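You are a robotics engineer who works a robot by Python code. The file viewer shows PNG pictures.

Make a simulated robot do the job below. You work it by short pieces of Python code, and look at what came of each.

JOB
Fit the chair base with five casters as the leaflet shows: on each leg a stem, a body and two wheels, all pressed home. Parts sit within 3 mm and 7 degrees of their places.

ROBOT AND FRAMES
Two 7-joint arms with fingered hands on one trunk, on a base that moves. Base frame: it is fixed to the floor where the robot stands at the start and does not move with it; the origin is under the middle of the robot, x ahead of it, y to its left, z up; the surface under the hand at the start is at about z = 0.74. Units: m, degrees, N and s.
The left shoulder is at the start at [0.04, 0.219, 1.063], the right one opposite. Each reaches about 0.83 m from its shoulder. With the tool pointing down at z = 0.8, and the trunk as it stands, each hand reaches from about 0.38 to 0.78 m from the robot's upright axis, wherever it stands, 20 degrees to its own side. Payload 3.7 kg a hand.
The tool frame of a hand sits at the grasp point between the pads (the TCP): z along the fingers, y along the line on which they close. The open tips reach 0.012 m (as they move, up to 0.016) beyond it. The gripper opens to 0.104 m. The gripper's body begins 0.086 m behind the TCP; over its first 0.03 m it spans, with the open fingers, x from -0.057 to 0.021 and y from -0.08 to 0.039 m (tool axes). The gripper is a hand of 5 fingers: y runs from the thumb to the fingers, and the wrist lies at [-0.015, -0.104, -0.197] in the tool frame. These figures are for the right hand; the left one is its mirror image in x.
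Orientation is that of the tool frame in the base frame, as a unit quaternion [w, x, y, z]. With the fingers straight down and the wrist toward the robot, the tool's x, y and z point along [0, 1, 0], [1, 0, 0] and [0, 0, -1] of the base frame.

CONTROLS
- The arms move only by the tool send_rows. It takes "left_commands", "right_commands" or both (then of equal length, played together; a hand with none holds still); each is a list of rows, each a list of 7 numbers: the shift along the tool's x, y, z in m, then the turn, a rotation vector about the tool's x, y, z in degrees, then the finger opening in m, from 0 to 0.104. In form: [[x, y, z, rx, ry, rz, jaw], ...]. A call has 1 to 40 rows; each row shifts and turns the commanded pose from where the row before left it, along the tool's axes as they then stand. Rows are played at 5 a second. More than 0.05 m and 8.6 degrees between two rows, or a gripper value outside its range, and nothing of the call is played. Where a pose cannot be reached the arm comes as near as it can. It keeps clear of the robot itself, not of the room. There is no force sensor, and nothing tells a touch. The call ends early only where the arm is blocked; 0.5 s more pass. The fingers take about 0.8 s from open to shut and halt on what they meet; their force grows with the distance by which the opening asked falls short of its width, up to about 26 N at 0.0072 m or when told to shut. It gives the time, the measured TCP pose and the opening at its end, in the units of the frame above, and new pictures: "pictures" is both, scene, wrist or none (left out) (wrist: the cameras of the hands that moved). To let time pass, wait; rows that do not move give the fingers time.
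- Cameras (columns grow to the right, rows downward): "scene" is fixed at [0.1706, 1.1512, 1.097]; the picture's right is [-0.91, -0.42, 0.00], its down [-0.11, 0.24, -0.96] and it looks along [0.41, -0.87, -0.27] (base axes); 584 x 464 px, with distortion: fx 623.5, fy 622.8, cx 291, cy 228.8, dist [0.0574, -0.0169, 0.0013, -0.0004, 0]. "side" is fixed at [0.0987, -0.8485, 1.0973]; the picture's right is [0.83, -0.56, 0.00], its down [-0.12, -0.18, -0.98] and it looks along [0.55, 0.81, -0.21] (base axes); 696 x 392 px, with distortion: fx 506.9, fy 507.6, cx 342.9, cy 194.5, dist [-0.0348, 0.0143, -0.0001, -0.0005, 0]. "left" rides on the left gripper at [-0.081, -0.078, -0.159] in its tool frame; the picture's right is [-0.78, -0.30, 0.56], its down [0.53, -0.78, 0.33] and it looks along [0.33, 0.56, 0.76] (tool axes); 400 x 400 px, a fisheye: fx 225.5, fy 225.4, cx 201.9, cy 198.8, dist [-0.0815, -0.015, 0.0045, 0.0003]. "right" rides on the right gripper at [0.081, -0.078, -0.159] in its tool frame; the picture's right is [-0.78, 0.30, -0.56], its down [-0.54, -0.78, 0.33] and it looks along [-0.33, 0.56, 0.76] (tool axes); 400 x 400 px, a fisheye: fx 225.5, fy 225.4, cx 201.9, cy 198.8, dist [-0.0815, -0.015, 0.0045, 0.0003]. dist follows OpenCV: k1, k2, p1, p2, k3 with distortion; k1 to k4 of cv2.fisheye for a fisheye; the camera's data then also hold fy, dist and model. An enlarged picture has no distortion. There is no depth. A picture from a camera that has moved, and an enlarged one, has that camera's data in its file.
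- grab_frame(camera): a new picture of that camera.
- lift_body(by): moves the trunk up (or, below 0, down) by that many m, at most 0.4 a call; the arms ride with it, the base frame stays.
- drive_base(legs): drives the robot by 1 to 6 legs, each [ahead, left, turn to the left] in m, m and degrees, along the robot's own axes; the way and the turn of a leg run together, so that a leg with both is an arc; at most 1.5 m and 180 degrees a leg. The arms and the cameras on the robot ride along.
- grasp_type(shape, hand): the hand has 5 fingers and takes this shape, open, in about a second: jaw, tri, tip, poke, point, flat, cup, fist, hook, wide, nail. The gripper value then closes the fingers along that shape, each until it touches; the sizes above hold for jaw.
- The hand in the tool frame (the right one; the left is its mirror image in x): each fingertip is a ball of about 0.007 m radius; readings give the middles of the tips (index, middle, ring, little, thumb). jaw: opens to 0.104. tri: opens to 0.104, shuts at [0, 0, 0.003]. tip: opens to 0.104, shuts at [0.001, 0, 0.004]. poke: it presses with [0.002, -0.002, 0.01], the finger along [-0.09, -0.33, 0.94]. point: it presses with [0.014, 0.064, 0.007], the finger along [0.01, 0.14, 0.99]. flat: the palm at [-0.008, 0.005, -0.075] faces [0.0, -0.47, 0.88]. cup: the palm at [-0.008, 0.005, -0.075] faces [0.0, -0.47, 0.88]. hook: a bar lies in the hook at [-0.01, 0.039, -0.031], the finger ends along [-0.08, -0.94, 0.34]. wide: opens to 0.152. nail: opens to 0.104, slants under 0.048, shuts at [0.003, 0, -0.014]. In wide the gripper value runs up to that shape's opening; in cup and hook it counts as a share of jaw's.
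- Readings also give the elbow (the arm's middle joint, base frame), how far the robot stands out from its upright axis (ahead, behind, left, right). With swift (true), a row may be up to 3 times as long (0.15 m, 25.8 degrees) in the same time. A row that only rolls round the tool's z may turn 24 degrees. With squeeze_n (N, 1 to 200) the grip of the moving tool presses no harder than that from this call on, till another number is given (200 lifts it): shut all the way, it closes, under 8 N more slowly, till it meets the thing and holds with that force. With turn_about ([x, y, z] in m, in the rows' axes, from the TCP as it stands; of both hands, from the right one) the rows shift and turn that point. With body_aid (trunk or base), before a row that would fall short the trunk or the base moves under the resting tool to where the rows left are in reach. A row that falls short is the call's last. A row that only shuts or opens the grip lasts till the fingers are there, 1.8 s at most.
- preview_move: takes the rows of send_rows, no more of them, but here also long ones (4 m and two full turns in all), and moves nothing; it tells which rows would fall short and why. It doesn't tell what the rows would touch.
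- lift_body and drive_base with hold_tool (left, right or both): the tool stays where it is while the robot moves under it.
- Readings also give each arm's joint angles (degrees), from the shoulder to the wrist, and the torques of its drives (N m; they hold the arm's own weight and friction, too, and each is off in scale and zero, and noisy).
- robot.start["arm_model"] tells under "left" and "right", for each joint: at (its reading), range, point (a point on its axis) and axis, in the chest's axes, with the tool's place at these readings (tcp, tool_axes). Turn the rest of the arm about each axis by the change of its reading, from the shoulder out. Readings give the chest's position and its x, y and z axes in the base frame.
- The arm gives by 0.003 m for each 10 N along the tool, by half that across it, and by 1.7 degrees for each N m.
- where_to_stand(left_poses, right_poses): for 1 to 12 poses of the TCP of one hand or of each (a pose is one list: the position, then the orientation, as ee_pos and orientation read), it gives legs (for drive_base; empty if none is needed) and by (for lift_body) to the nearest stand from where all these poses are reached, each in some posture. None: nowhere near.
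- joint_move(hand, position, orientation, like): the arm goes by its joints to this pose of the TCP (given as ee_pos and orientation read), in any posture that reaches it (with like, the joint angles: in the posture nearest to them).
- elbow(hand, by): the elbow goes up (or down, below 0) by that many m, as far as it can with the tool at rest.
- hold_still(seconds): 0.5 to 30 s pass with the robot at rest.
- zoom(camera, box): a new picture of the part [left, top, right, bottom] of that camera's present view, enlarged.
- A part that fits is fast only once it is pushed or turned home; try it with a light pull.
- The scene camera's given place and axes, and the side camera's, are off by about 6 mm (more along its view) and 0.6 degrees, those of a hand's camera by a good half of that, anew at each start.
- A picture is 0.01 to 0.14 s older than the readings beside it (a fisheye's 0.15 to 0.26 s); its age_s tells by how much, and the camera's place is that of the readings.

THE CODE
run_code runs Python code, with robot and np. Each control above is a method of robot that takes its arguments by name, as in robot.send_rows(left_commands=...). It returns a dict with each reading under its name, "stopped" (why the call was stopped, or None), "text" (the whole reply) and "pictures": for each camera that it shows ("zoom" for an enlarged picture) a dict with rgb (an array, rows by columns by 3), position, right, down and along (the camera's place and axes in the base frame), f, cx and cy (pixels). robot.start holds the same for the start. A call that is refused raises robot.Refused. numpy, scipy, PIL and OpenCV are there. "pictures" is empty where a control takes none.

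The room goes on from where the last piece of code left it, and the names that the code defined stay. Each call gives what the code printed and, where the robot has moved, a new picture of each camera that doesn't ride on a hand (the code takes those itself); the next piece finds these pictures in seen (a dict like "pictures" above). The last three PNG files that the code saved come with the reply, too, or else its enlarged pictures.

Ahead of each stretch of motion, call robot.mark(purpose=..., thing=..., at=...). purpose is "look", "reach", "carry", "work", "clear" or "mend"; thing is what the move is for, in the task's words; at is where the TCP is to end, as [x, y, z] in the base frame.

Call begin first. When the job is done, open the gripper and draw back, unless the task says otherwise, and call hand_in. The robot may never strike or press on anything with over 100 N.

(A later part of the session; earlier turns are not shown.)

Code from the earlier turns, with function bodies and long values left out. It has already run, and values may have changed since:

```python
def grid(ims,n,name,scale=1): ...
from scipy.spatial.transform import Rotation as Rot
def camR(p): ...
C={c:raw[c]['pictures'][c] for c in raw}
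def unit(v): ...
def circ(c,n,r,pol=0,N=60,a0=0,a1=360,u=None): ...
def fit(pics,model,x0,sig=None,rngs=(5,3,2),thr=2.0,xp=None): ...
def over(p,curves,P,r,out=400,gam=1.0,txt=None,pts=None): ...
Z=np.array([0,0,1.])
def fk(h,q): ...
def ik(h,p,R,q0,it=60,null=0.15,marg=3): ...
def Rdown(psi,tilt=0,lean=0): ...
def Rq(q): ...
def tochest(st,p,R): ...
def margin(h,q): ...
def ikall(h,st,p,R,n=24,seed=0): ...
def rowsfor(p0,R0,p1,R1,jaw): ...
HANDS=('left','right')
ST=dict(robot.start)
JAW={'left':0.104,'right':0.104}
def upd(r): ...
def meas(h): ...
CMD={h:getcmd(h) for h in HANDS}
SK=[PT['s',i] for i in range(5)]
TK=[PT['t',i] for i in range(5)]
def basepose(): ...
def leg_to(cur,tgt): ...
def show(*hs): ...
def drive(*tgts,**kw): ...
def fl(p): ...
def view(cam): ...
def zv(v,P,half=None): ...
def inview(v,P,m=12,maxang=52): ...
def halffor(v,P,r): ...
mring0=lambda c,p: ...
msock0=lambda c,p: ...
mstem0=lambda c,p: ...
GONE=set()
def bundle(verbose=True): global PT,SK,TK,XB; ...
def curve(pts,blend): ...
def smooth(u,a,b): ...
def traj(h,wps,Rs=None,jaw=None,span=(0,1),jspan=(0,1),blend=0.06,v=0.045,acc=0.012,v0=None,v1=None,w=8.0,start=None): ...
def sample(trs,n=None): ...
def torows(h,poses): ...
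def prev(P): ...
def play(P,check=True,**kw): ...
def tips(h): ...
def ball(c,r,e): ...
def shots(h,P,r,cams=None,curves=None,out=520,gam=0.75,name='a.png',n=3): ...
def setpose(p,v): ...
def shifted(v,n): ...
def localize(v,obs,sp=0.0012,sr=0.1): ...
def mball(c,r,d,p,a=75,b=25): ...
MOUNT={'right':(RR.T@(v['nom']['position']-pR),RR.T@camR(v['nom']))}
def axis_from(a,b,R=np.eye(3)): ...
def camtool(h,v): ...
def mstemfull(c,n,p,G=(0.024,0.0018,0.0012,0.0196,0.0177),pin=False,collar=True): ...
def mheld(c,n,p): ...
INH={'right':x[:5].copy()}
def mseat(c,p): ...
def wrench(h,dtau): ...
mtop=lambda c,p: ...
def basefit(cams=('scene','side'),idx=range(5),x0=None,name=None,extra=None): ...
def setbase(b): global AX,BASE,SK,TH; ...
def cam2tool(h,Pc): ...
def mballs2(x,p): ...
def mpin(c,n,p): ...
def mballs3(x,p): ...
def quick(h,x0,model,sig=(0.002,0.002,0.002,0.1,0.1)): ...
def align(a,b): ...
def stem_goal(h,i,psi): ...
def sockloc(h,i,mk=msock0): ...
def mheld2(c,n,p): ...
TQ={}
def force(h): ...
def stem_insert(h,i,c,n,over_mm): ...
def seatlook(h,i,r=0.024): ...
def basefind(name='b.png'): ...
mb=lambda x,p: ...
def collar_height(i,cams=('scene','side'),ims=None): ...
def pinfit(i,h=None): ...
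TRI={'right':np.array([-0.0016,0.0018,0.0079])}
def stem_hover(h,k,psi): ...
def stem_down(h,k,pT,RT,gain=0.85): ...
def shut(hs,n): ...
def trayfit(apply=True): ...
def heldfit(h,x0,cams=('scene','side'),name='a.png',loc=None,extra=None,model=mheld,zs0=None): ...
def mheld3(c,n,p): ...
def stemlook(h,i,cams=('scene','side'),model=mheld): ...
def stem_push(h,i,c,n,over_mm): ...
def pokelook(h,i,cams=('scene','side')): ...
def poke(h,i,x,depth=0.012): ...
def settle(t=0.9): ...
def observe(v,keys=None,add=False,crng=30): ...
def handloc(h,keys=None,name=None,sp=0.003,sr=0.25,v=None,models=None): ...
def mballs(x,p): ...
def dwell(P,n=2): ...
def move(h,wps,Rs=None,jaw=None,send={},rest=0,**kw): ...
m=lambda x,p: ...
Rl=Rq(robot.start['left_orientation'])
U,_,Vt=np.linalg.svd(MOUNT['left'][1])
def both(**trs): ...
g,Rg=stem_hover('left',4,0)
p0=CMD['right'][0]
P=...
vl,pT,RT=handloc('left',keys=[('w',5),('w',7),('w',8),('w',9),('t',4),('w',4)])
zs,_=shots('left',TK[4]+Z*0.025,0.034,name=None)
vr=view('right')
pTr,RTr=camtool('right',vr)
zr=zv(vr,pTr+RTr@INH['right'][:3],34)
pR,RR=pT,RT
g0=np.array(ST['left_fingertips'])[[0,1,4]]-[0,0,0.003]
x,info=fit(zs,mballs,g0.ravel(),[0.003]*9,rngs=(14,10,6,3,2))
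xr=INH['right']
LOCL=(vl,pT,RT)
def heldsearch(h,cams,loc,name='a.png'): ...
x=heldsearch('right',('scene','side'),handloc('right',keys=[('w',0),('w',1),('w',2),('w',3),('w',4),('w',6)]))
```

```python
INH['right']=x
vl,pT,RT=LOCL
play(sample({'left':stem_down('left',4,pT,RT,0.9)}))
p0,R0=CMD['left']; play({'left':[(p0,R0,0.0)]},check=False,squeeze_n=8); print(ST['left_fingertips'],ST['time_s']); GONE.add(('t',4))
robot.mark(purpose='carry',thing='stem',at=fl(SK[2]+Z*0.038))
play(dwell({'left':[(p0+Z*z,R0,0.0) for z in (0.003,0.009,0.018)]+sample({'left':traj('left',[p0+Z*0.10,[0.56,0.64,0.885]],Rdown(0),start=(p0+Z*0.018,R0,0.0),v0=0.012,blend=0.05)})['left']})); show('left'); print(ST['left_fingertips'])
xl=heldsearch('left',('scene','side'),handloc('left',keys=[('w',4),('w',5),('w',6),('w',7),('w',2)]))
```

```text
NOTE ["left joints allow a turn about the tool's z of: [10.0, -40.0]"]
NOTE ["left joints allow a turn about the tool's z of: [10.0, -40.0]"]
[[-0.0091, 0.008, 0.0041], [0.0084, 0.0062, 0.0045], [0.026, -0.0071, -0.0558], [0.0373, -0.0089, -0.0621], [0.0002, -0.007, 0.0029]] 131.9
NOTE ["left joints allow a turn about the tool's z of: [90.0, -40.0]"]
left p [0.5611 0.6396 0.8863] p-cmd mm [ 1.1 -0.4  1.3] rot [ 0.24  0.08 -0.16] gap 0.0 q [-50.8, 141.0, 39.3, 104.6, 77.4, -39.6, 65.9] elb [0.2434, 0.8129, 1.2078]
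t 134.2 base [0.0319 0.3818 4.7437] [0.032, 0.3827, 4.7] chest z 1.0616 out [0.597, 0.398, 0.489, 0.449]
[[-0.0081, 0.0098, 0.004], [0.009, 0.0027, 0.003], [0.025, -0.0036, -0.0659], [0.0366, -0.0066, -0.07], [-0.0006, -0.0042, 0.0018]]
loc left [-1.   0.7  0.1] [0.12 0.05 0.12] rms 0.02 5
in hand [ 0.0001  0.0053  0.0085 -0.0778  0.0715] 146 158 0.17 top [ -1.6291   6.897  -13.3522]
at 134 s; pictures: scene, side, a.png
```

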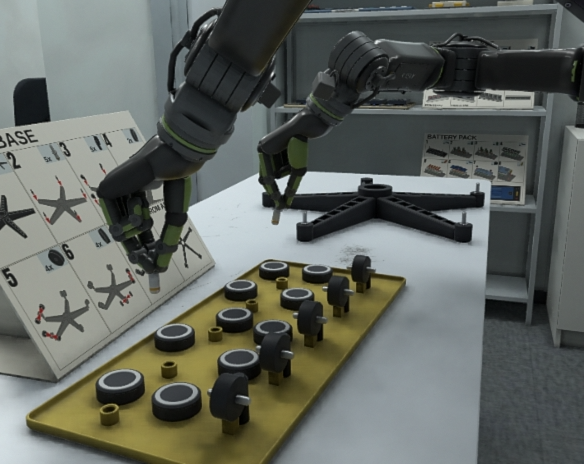

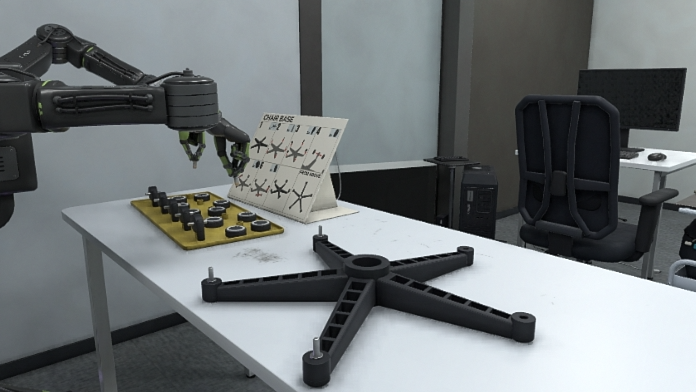

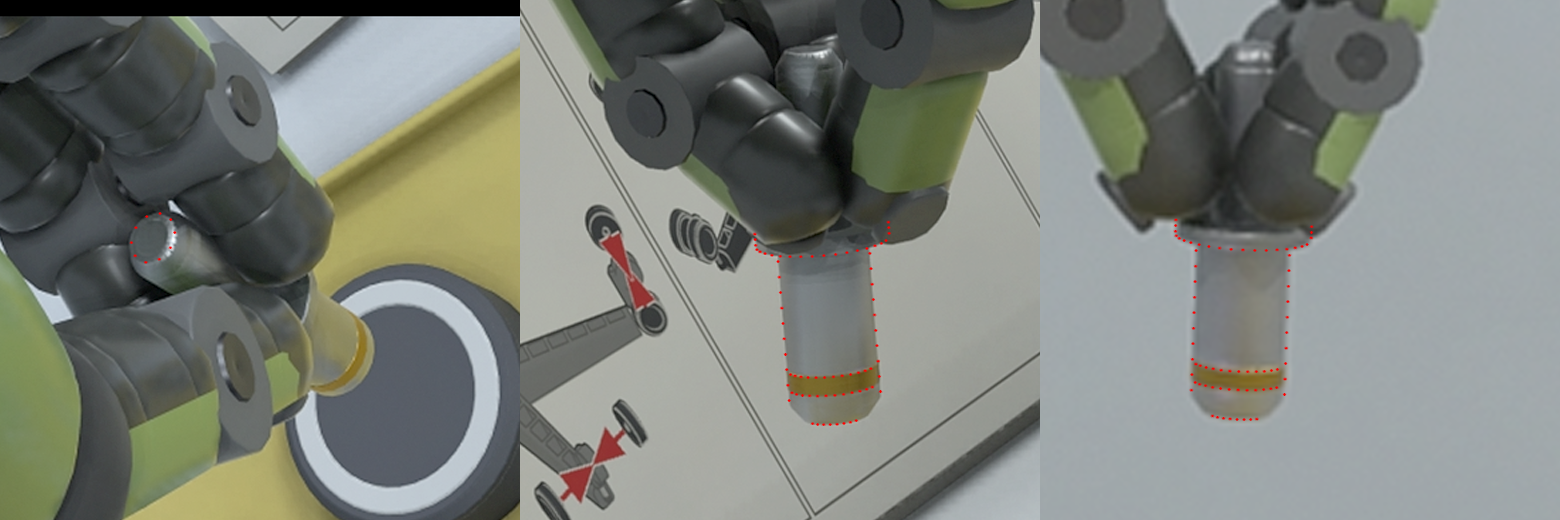

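```python
INH['left']=xl
def xform(stA,stB):
    """maps world poses for a robot at stB to the same robot-relative poses at stA"""
    Ra=Rot.from_euler('z',stA[2]-stB[2],degrees=True).as_matrix()
    return lambda p,R:(Ra@(np.array(p)-[stB[0],stB[1],0])+[stA[0],stA[1],0],Ra@R)
def prevat(h,st,poses):
    f=xform(basepose(),st); p0,R0=CMD[h]; rows=[]
    for p,R in poses:
        p,R=f(p,R); rows.append(rowsfor(p0,R0,p,R,float(JAW[h]))); p0,R0=p,R
    t=robot.preview_move(**{h+'_commands':rows})['text']; return [l for l in t.split('\n') if 'fingertips' not in l]
for st in [(0.15,-0.22,-5),(0.19,-0.24,-7),(0.2,-0.2,-20)]:
    for psi in (0,-25):
        print(st,psi,prevat('left',st,[(SK[2]+Z*0.07,Rdown(psi)),(SK[2],Rdown(psi))]))
print(prevat('right',(0.15,-0.22,-5),[(SK[3]+Z*0.07,Rdown(0)),(SK[3],Rdown(0,10))]))
for q,el in ikall('left',(*basepose(),0),*CMD['left'],n=40): print(q.round(0),margin('left',q).min().round(0),el.round(2))
```

```text
(0.15, -0.22, -5) 0 ['left hand would fall short: row 1, 2 (row 1: joint 1, 2 at its end (1 is at the shoulder); short by 0.116 m and 6.0 degrees; another posture of the arm reaches the last pose; with body_aid the robot looks for a place from which the rows are in reach)']
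(0.15, -0.22, -5) -25 ['left hand would fall short: row 1, 2 (row 1: joint 1, 2 at its end (1 is at the shoulder); short by 0.107 m and 9.0 degrees; another posture of the arm reaches the last pose; with body_aid the robot looks for a place from which the rows are in reach)']
(0.19, -0.24, -7) 0 ['left hand would fall short: row 1, 2 (row 1: joint 1, 2 at its end (1 is at the shoulder); short by 0.06 m and 6.0 degrees; another posture of the arm reaches the last pose; with body_aid the robot looks for a place from which the rows are in reach)']
(0.19, -0.24, -7) -25 ['left hand would fall short: row 1, 2 (row 1: joint 1, 2 at its end (1 is at the shoulder); short by 0.048 m and 5.0 degrees; another posture of the arm reaches the last pose; with body_aid the robot looks for a place from which the rows are in reach)']
(0.2, -0.2, -20) 0 ['left hand would fall short: row 2 (row 2: joint 1, 2 at its end (1 is at the shoulder); short by 0.044 m and 0.0 degrees; another posture of the arm reaches the last pose; with body_aid the robot looks for a place from which the rows are in reach)']
(0.2, -0.2, -20) -25 ['left hand would fall short: row 2 (row 2: joint 1, 2 at its end (1 is at the shoulder); short by 0.004 m and 0.0 degrees; another posture of the arm reaches the last pose; with body_aid the robot looks for a place from which the rows are in reach)']
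['every row is in reach']
[ 48. -20.  22. 104. 159. 107. 151.] 3.0 [0.3  0.52 0.87]
[ 101.   51. -101.  104. -114.   62. -124.] 40.0 [0.24 0.86 1.1 ]
[-51. 140.  40. 104.  77. -40.  65.] 7.0 [0.24 0.81 1.21]
[  44.   -7.   10.  104.   -6. -111.  -14.] 4.0 [0.29 0.59 0.85]
[ -51.  141.   39.  104. -102.   39. -115.] 6.0 [0.24 0.81 1.21]
[  75.   50.  -66.  104. -123.   78. -133.] 37.0 [0.25 0.85 1.01]
[ 61.  43. -46. 104.  49. -88.  39.] 27.0 [0.25 0.83 0.96]
[ 131.   38. -144.  104.   79.  -37.   66.] 3.0 [0.24 0.8  1.22]
[ 93.  52. -90. 104.  63. -67.  53.] 40.0 [0.24 0.86 1.07]
at 134 s; pictures: scene, side
```

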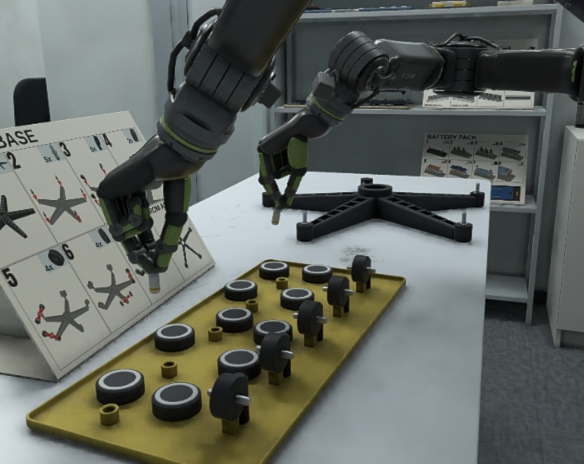

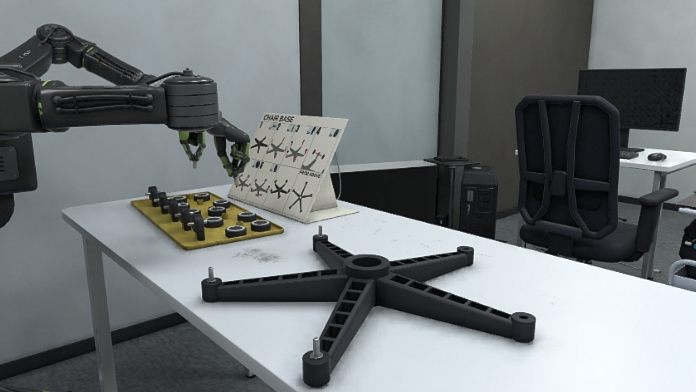

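```python
F1=(0.15,-0.22,-5)
q0=np.array(ST['left_joint angles']); st=(*F1,0)
pc,Rc,RR_,o_=tochest(st,SK[2]+[-0.03,0.01,0.13],Rdown(-10)); q1,e,P_=ik('left',pc,Rc,[90,35,-90,80,63,-60,50],null=0); print(q1.round(0),e)
for s in np.linspace(0,1,9):
    p_,R_,P_,_=fk('left',q0+(q1-q0)*s); print((RR_@p_+o_).round(3),(RR_@R_)[:,2].round(2),(RR_@P_[3]+o_).round(2))
```

```text
[ 94.  24. -89.  69.  68. -66.  45.] 1.2256342407251201e-16
[ 0.713 -0.058  0.888] [ 0.    0.01 -1.  ] [0.43 0.17 1.21]
[0.736 0.132 0.953] [ 0.13  0.04 -0.99] [0.35 0.23 1.22]
[0.701 0.27  0.953] [ 0.18 -0.02 -0.98] [0.28 0.28 1.17]
[0.669 0.323 0.89 ] [ 0.17 -0.17 -0.97] [0.25 0.31 1.1 ]
[0.679 0.284 0.811] [ 0.13 -0.35 -0.93] [0.27 0.3  1.02]
[0.722 0.177 0.767] [ 0.03 -0.47 -0.88] [0.33 0.27 0.97]
[0.769 0.042 0.776] [-0.09 -0.46 -0.88] [0.41 0.22 0.96]
[ 0.799 -0.081  0.828] [-0.13 -0.29 -0.95] [0.48 0.15 1.01]
[ 0.816 -0.169  0.908] [-0. -0. -1.] [0.51 0.08 1.09]
at 134 s; pictures: none, as the robot has not moved
```

```python
robot.mark(purpose='carry',thing='stem',at=fl(SK[3]+Z*0.038))
move('left',[CMD['left'][0]+Z*0.04],send=dict(squeeze_n=4))
drive(F1); r=upd(robot.hold_still(seconds=0.5)); show(); print(ST['left_fingertips'],ST['right_fingertips'])
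xr=heldsearch('right',('scene','side'),handloc('right',keys=[('s',i) for i in range(5)]))
```

```text
NOTE ["left joints allow a turn about the tool's z of: [90.0, -50.0]"]
left p [ 0.7181 -0.0582  0.9251] p-cmd mm [ 1.3  0.1 -0.4] rot [ 0.18  0.08 -0.05] gap 0.0 q [-46.4, 140.4, 40.8, 103.6, 85.4, -42.4, 59.1] elb [0.4164, 0.165, 1.2284]
right p [ 0.6691 -0.365   0.8845] p-cmd mm [ 0.6 -0.7 -0.2] rot [ 0.07  0.1  -0.08] gap 0.0002 q [90.6, 35.5, -86.9, 107.8, -124.0, 81.8, -106.2] elb [0.4305, -0.6364, 1.0658]
t 139.4 base [ 0.1555 -0.2283 -4.4734] [0.153, -0.2235, -4.4] chest z 1.0624 out [0.597, 0.398, 0.491, 0.449]
[[-0.0081, 0.0098, 0.004], [0.0083, 0.003, 0.0013], [0.0255, -0.0042, -0.0621], [0.0351, -0.0065, -0.0668], [0.0002, -0.0036, 0.003]] [[0.009, 0.0015, 0.0031], [-0.0095, 0.0025, 0.0035], [-0.0254, -0.0051, -0.0636], [-0.0371, -0.0065, -0.0683], [0.0009, -0.0026, 0.0013]]
loc right [-0.2  1.   0.5] [ 0.05 -0.03 -0.04] rms 0.0 2
in hand [ 0.0018  0.0104  0.0077 -0.0912 -0.1618] 139 158 0.31 top [ -0.1703   6.8963 -13.9519]
at 139 s; pictures: scene, side, a.png
```

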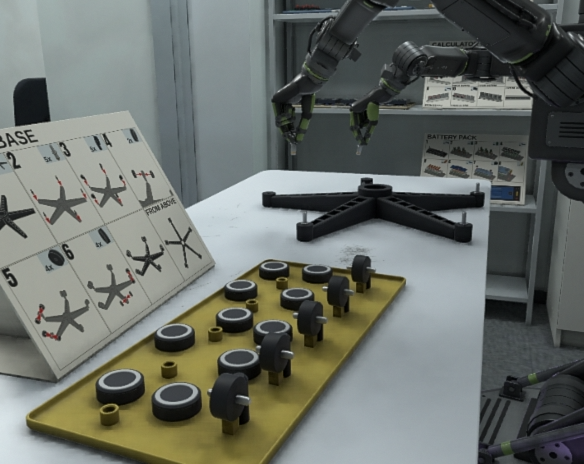

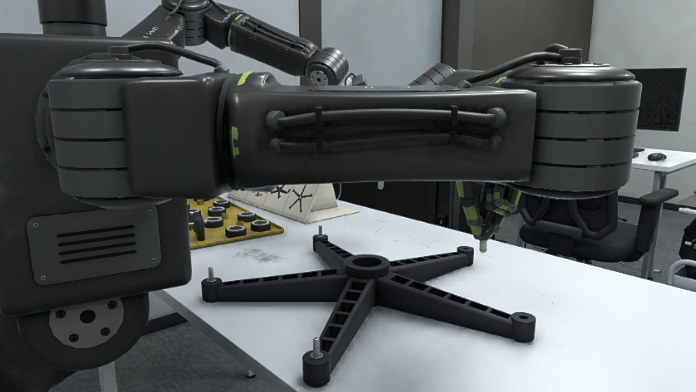

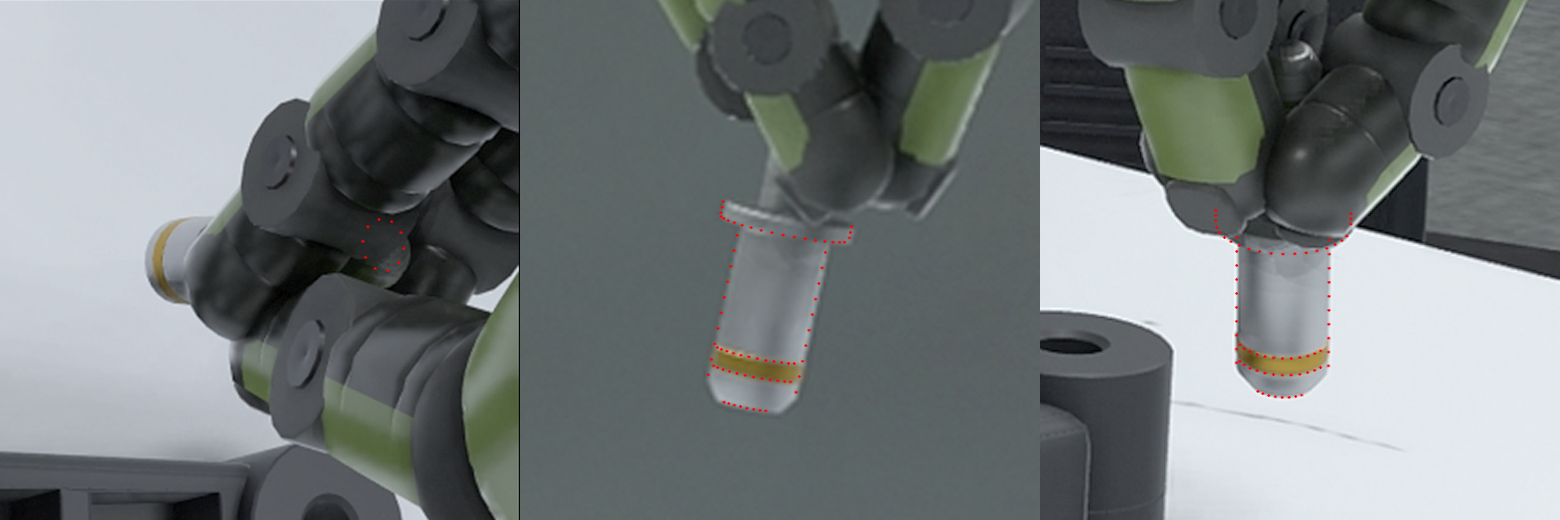

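```python
INH['right']=(xr+INH['right'])/2
def stem_goal(h,i,psi,gap=0.004):
    x=INH[h]; R=Rdown(psi); R=align(R@unit([x[3],x[4],-1]),Z)@R; return SK[i]+Z*(0.024+gap)-R@x[:3],R
g,Rg=stem_goal('right',3,-5); robot.mark(purpose='carry',thing='stem',at=fl(g))
move('right',[g+Z*0.04,g],Rg,span=(0,0.8),blend=0.03,acc=0.008,rest=2); show('right')
def mheld4(c,n,p):
    cv=mheld(c,n,p)
    return cv[1:] if p['cam'] in HANDS else cv
c,n=stemlook('right',3,model=mheld4)
```

```text
NOTE ["right joints allow a turn about the tool's z of: [130.0, -40.0]"]
right p [ 0.6739 -0.4394  0.8148] p-cmd mm [ 0.2  0.6 -0.3] rot [0.12 0.01 0.02] gap 0.0002 q [85.8, 40.2, -90.8, 99.3, -120.9, 77.7, -118.4] elb [0.4145, -0.6572, 1.0459]
t 141.9 base [ 0.1555 -0.2287 -4.4677] [0.153, -0.2235, -4.4] chest z 1.0624 out [0.597, 0.398, 0.491, 0.473]
socket in hand cam [ 1.   1.4 -0.2] 75 106 0.23
[ 0.0027  0.0099  0.0056 -0.0749 -0.1779] 174 186 0.37
tip-socket mm [-1.4   0.84  4.29] axis [-0.0171  0.0196  0.9997]
at 142 s; pictures: scene, side, a.png
```

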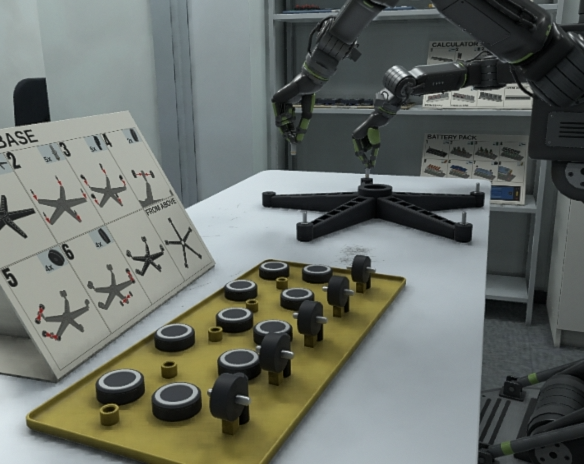

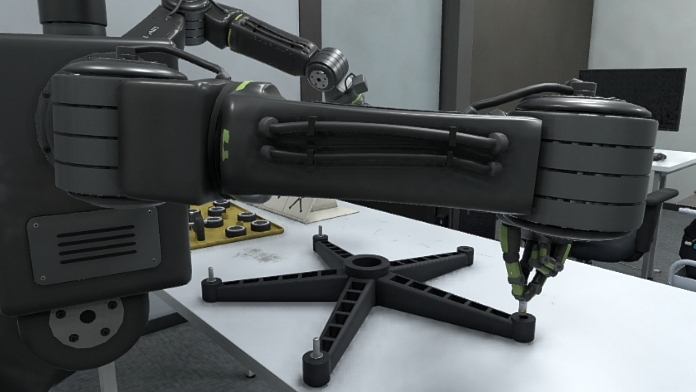

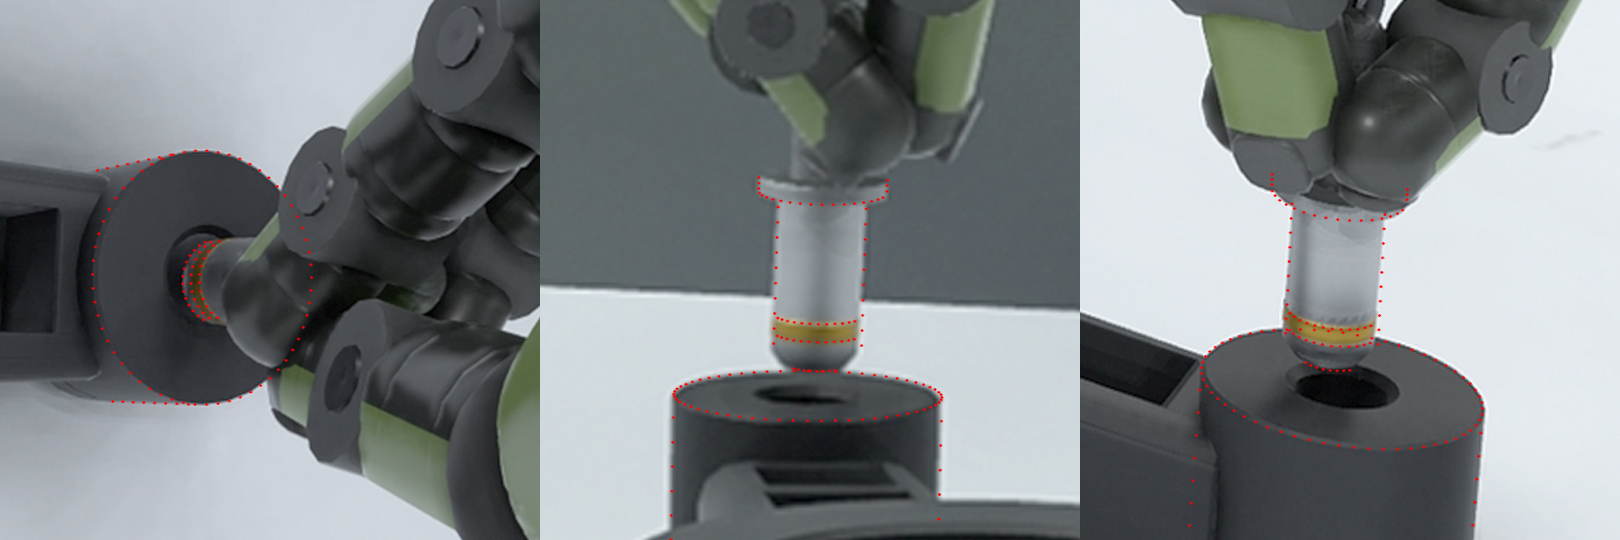

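```python
def stem_push(h,i,c,n,over_mm):
    p0,R0=CMD[h]; TQ[h]=np.array(ST[h+'_joint torques']); tip=c-0.024*n; mid=0.4*tip+0.6*c
    d=np.r_[(SK[i]-mid)[:2],0]; h0=tip[2]-SK[i][2]; L=h0+0.0218+over_mm/1000
    robot.mark(purpose='work',thing='stem',at=fl(p0+d-Z*(h0+0.022)))
    zz=[max(h0-0.0025,0.001),h0+0.001,h0+0.005,h0+0.010,h0+0.015]; zz+=list(np.linspace(zz[-1],L,int(np.ceil((L-zz[-1])/0.004))+1)[1:])
    play(dwell({h:[(p0+d-Z*z,R0,JAW[h]) for z in zz]},1)); show(h); print('force',force(h),ST[h+'_fingertips'])
stem_push('right',3,c,n,15); zs,_=seatlook('right',3,0.028)
```

```text
NOTE ["right joints allow a turn about the tool's z of: [120.0, -40.0]"]
right p [ 0.6763 -0.4403  0.7845] p-cmd mm [ 0.9  0.9 10.5] rot [ 0.17 -0.73 -0.03] gap 0.0002 q [82.5, 39.6, -92.1, 97.4, -124.4, 74.1, -117.5] elb [0.4168, -0.6556, 1.0307]
t 144.5 base [ 0.1529 -0.2276 -4.4734] [0.153, -0.2235, -4.4] chest z 1.0612 out [0.596, 0.399, 0.491, 0.471]
force [ 1.   1.8 18.3] [[0.0069, -0.0026, 0.0017], [-0.01, 0.0013, 0.0014], [-0.0254, -0.0051, -0.0636], [-0.0371, -0.0065, -0.0683], [-0.0006, -0.004, 0.0036]]
at 145 s; pictures: scene, side, a.png
```

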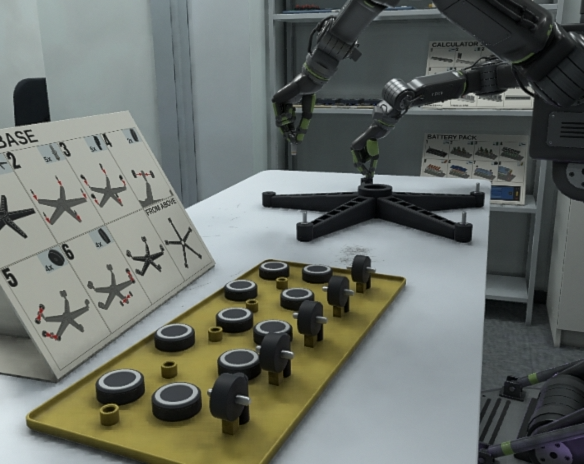

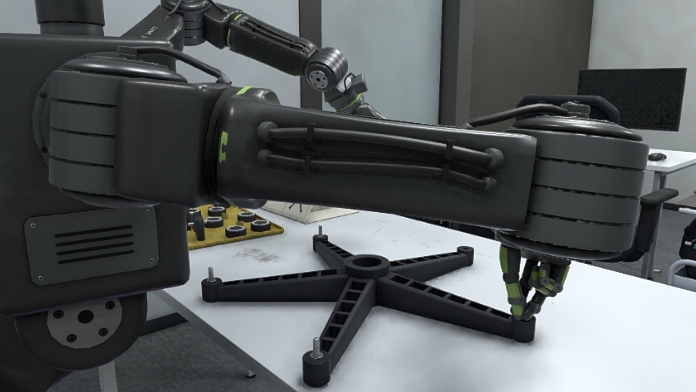

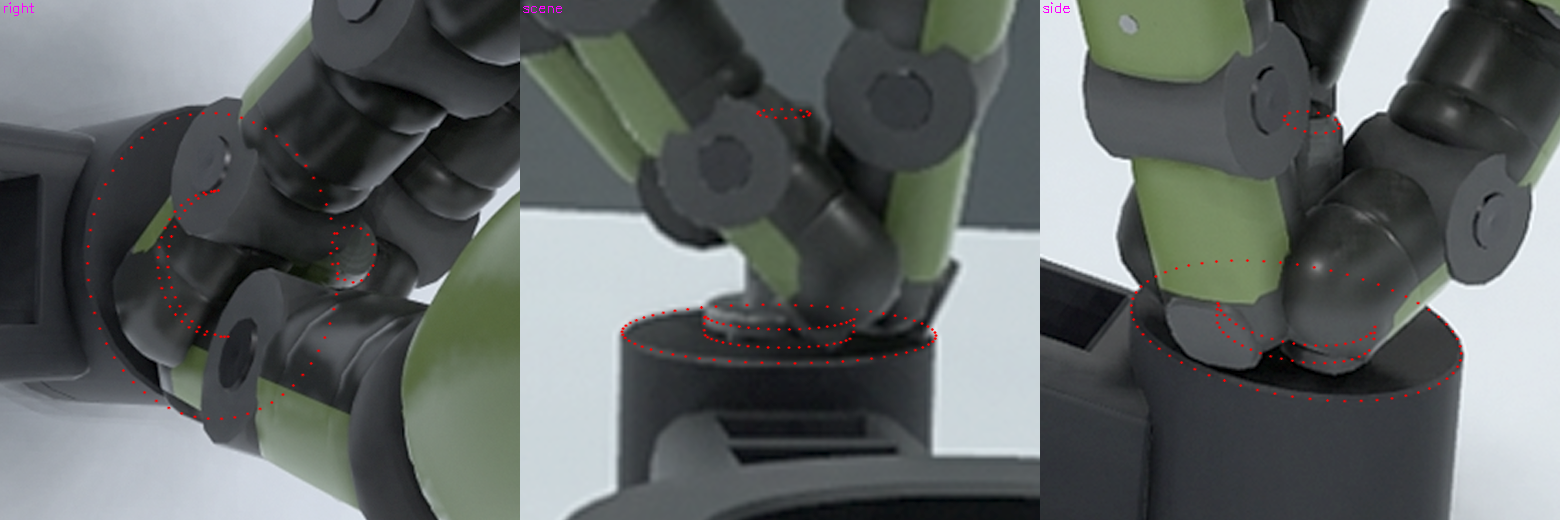

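```python
def stem_release(h,top=0.052):
    p0,R0=CMD[h]; robot.mark(purpose='clear',thing='stem',at=fl(p0+Z*top))
    play(dwell({h:[(p0+Z*z,R0,0.0) for z in (0.005,0.010,0.014,0.017,0.020,0.024,0.029,0.036,0.045,top)]}),squeeze_n=2)
stem_release('right'); show('right'); setbase(basefit())
grid(pinfit(3),3,'a.png'); print(collar_height(3))
```

```text
NOTE ["right joints allow a turn about the tool's z of: [120.0, -40.0]"]
right p [ 0.6757 -0.4435  0.8255] p-cmd mm [ 0.3 -2.3 -0.5] rot [0.12 0.01 0.02] gap 0.0002 q [86.7, 40.5, -90.0, 99.0, -119.7, 78.4, -119.5] elb [0.4142, -0.655, 1.0478]
t 147.0 base [ 0.1544 -0.229  -4.4677] [0.153, -0.2235, -4.4] chest z 1.0625 out [0.597, 0.398, 0.491, 0.474]
base moved mm/deg [0.01 0.  ] 0.004 n 681 760 0.37
pin D [ 0.18 -0.34  3.26] [-0.5 -0.9] 134 152 0.33
[[0.28, 1.76], [0.25, 3.01]]
at 152 s; pictures: scene, side, a.png
```

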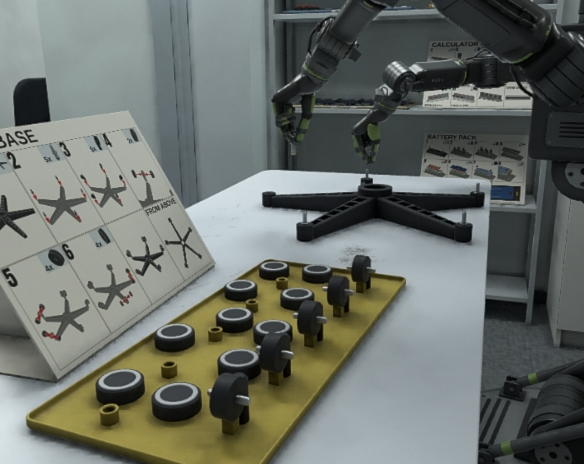

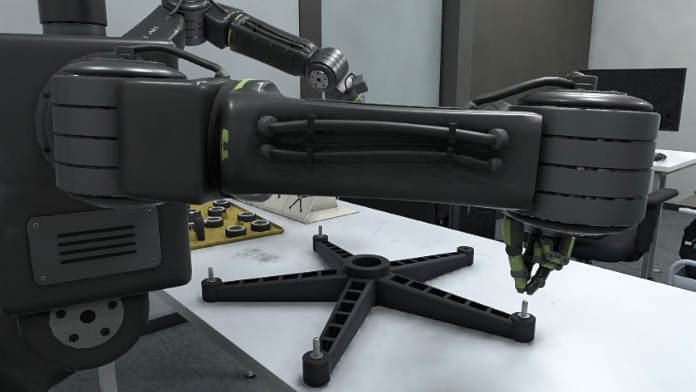

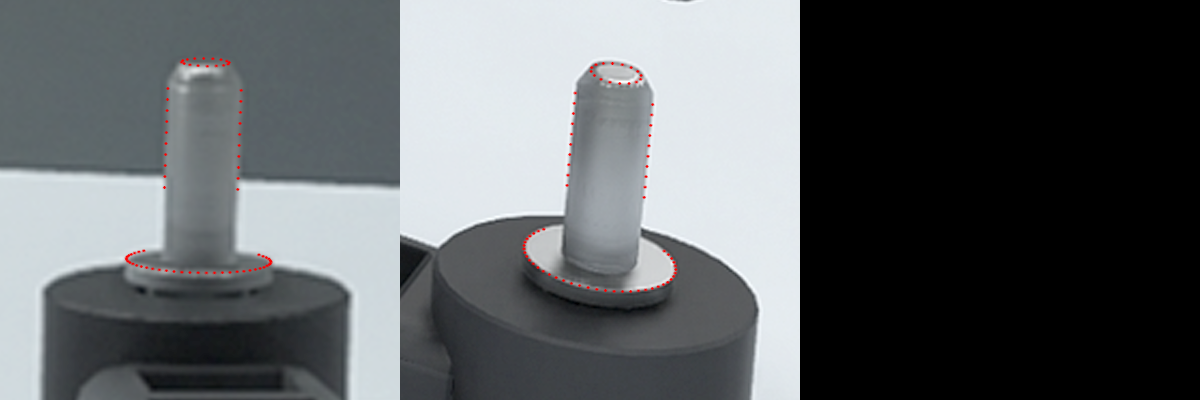

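```python
robot.mark(purpose='work',thing='stem',at=fl(SK[3]+Z*0.031))
r=upd(robot.grasp_type(shape='poke',hand='right')); JAW['right']=0.104; print(ST['right_fingertips'],ST['time_s'])
x,im2=pokelook('right',3); grid(im2,2,'b.png')
t0_=tips('right')[0]+Z*0.0042; print((t0_-SK[3]-Z*0.0306)*1000)
```

```text
[[0.0015, 0.0059, 0.005], [-0.0095, -0.0034, -0.0428], [-0.0251, -0.0071, -0.0505], [-0.0393, -0.0094, -0.0562], [0.0112, 0.0005, -0.0375]] 153.3
ball-reading [ 0.6  0.4 -0.7] 38 48 0.2 ball-pin [-1.5 -2.4 14.5]
[-2.0176 -2.7904 15.1907]
at 153 s; pictures: scene, side, b.png
```

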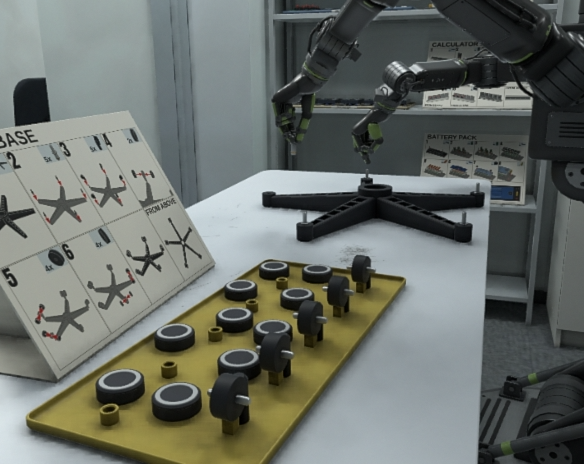

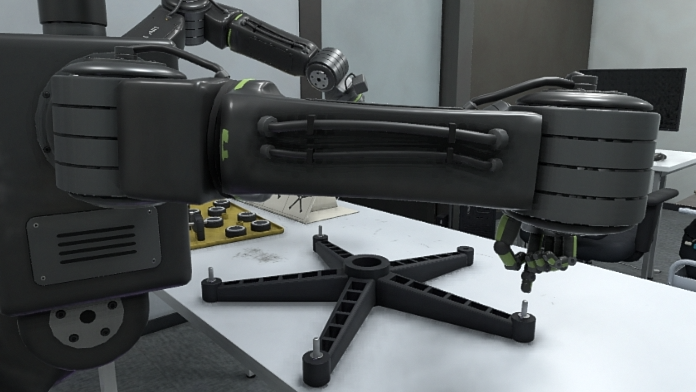

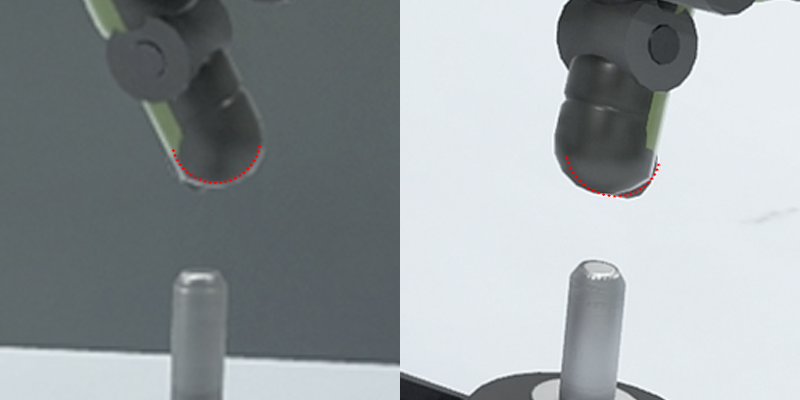

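```python
def poke(h,i,x,depth=0.010,up=0.06):
    d=SK[i]+Z*0.0306-x; p0,R0=CMD[h]; TQ[h]=np.array(ST[h+'_joint torques'])
    robot.mark(purpose='work',thing='stem',at=fl(p0+d))
    a=sample({h:traj(h,[p0+d+Z*0.009,p0+d+Z*0.004],acc=0.006,v1=0.003,blend=0.003)})[h]
    play(dwell({h:a+[(p0+d-Z*z,R0,JAW[h]) for z in np.linspace(-0.001,depth,int(np.ceil(depth/0.0035))+1)]},1)); show(h); print(force(h),ST[h+'_fingertips'][0])
poke('right',3,SK[3]+Z*0.0306+np.array([-0.0013,-0.0015,0.0147]),0.010); zs,_=seatlook('right',3,0.03); ims=pinfit(3)
```

```text
NOTE ["right joints allow a turn about the tool's z of: [120.0, -40.0]"]
right p [ 0.6749 -0.4395  0.8011] p-cmd mm [-1.8  0.2 -0.2] rot [-0.04  0.02  0.04] gap 0.0002 q [84.3, 40.0, -91.3, 98.4, -122.2, 76.3, -118.3] elb [0.4135, -0.6532, 1.0373]
t 155.2 base [ 0.154  -0.2287 -4.4677] [0.153, -0.2235, -4.4] chest z 1.0625 out [0.597, 0.398, 0.491, 0.473]
[-1.4 -0.3  2.2] [0.0023, -0.0024, 0.0021]
pin D [0.95 0.19 2.8 ] [-0.5 -0.7] 124 152 0.28
at 155 s; pictures: scene, side, a.png
```

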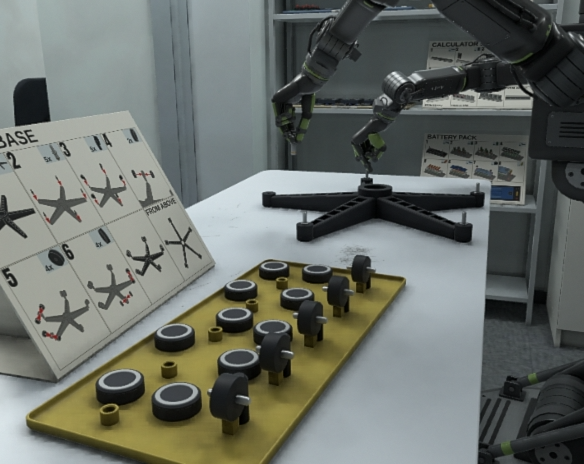

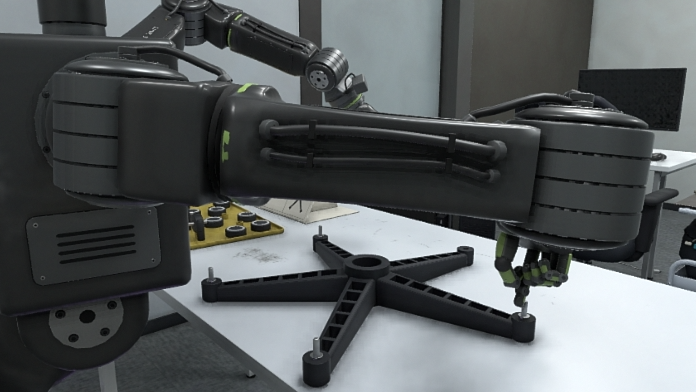

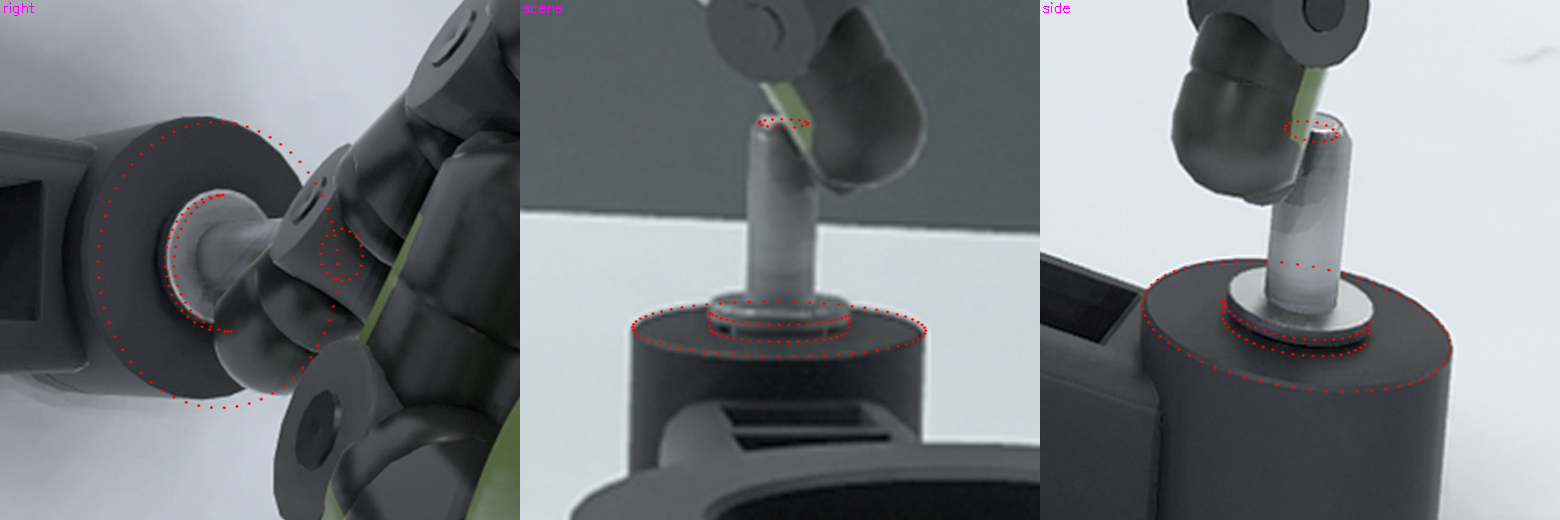

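```python
def ballfit(h,i,cams=('scene','side'),name='b.png'):
    pR,RR=meas(h); t0_=tips(h)[0]+Z*0.0036
    zs,_=shots(h,t0_,0.03,cams=cams,name=None)
    def mb2(x,p):
        n=unit(x-p['position']); d=RR@unit([0,-0.35,0.94]); sg=np.sign(np.cross(n,d)@-RR[:,1]); a0,a1=(0,100) if sg>0 else (-100,0)
        return [circ(x,n,0.0066,0,24,a0,a1,d)]
    x,info=fit(zs,mb2,t0_,[0.0015,0.0015,0.002],rngs=(12,8,5,3,2)); print('ball-reading',((x-t0_)*1000).round(1),info['n'],info['tot'],round(info['med'],2),'ball-pin',((x-SK[i]-Z*0.0306)*1000).round(1))
    grid([over(z,mb2(x,z),x-Z*0.008,0.025,400,0.7) for z in zs],2,name); return x
x=ballfit('right',3)
```

```text
ball-reading [ 0.   0.  -0.1] 48 48 0.19 ball-pin [-10.3   2.9  -5.7]
at 155 s; pictures: b.png
```

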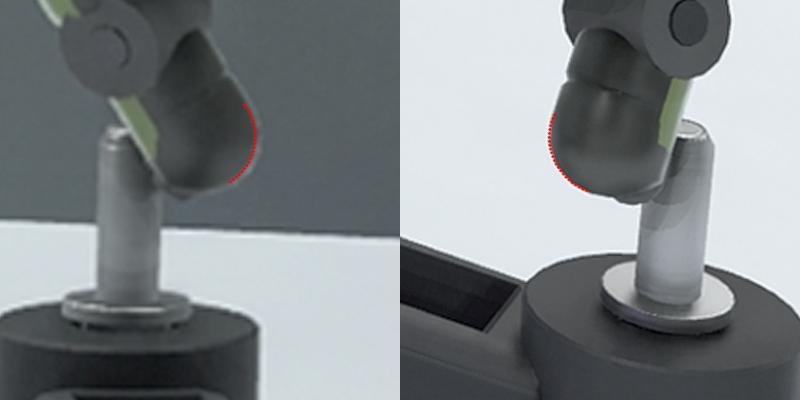

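```python
p0,R0=CMD['right']; g=p0+[0.0078,-0.0027,0.012]
robot.mark(purpose='mend',thing='stem',at=fl(g))
move('right',[p0+[-0.001,0,0.012],g],acc=0.005,blend=0.004,rest=2); print(ST['right_fingertips'][0]); x=ballfit('right',3)
```

```text
NOTE ["right joints allow a turn about the tool's z of: [120.0, -30.0]"]
[0.0013, -0.0002, 0.0029]
ball-reading [-0.1  1.6 -1.4] 48 48 0.19 ball-pin [-0.2 -0.4  6.5]
at 157 s; pictures: scene, side, b.png
```

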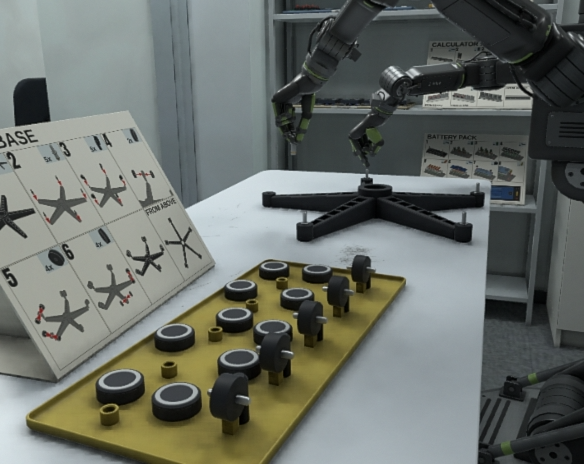

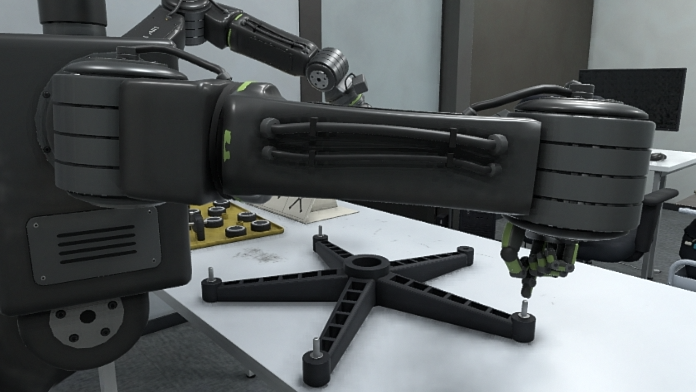

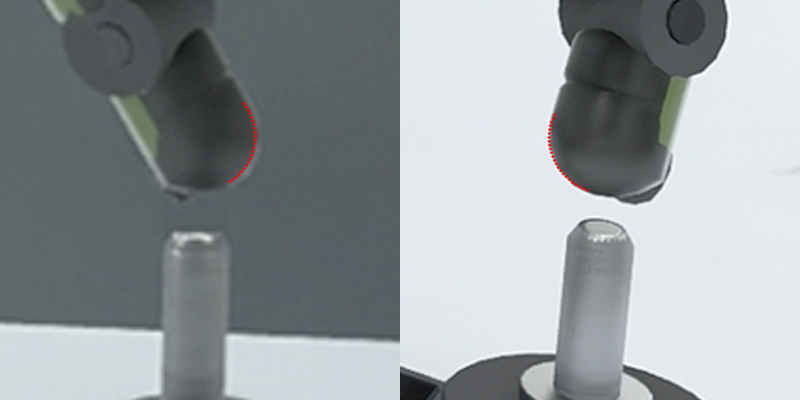

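```python
p0,R0=CMD['right']; TQ['right']=np.array(ST['right_joint torques']); d=np.array([-0.0006,0.0008,0])
robot.mark(purpose='work',thing='stem',at=fl(p0+d-Z*0.006))
play(dwell({'right':[(p0+d-Z*z,R0,JAW['right']) for z in (0.002,0.005,0.008,0.011,0.014,0.016)]},1)); show('right'); print(force('right'),ST['right_fingertips'][0])
zs,_=seatlook('right',3,0.03); ims=pinfit(3)
```

```text
NOTE ["right joints allow a turn about the tool's z of: [120.0, -30.0]"]
right p [ 0.6884 -0.4422  0.8059] p-cmd mm [ 4.5 -0.6  8.6] rot [ 0.41 -0.82 -0.04] gap 0.0002 q [84.7, 39.1, -90.7, 95.6, -121.8, 75.4, -120.0] elb [0.4198, -0.6513, 1.0409]
t 158.4 base [ 0.1544 -0.2274 -4.4677] [0.1531, -0.2235, -4.4] chest z 1.0636 out [0.605, 0.398, 0.491, 0.469]
[ 3.7 -3.3 19.5] [0.0033, -0.0047, 0.001]
pin D [-0.1   0.43  2.67] [-1.7  1.6] 138 152 0.26
at 158 s; pictures: scene, side, a.png
```

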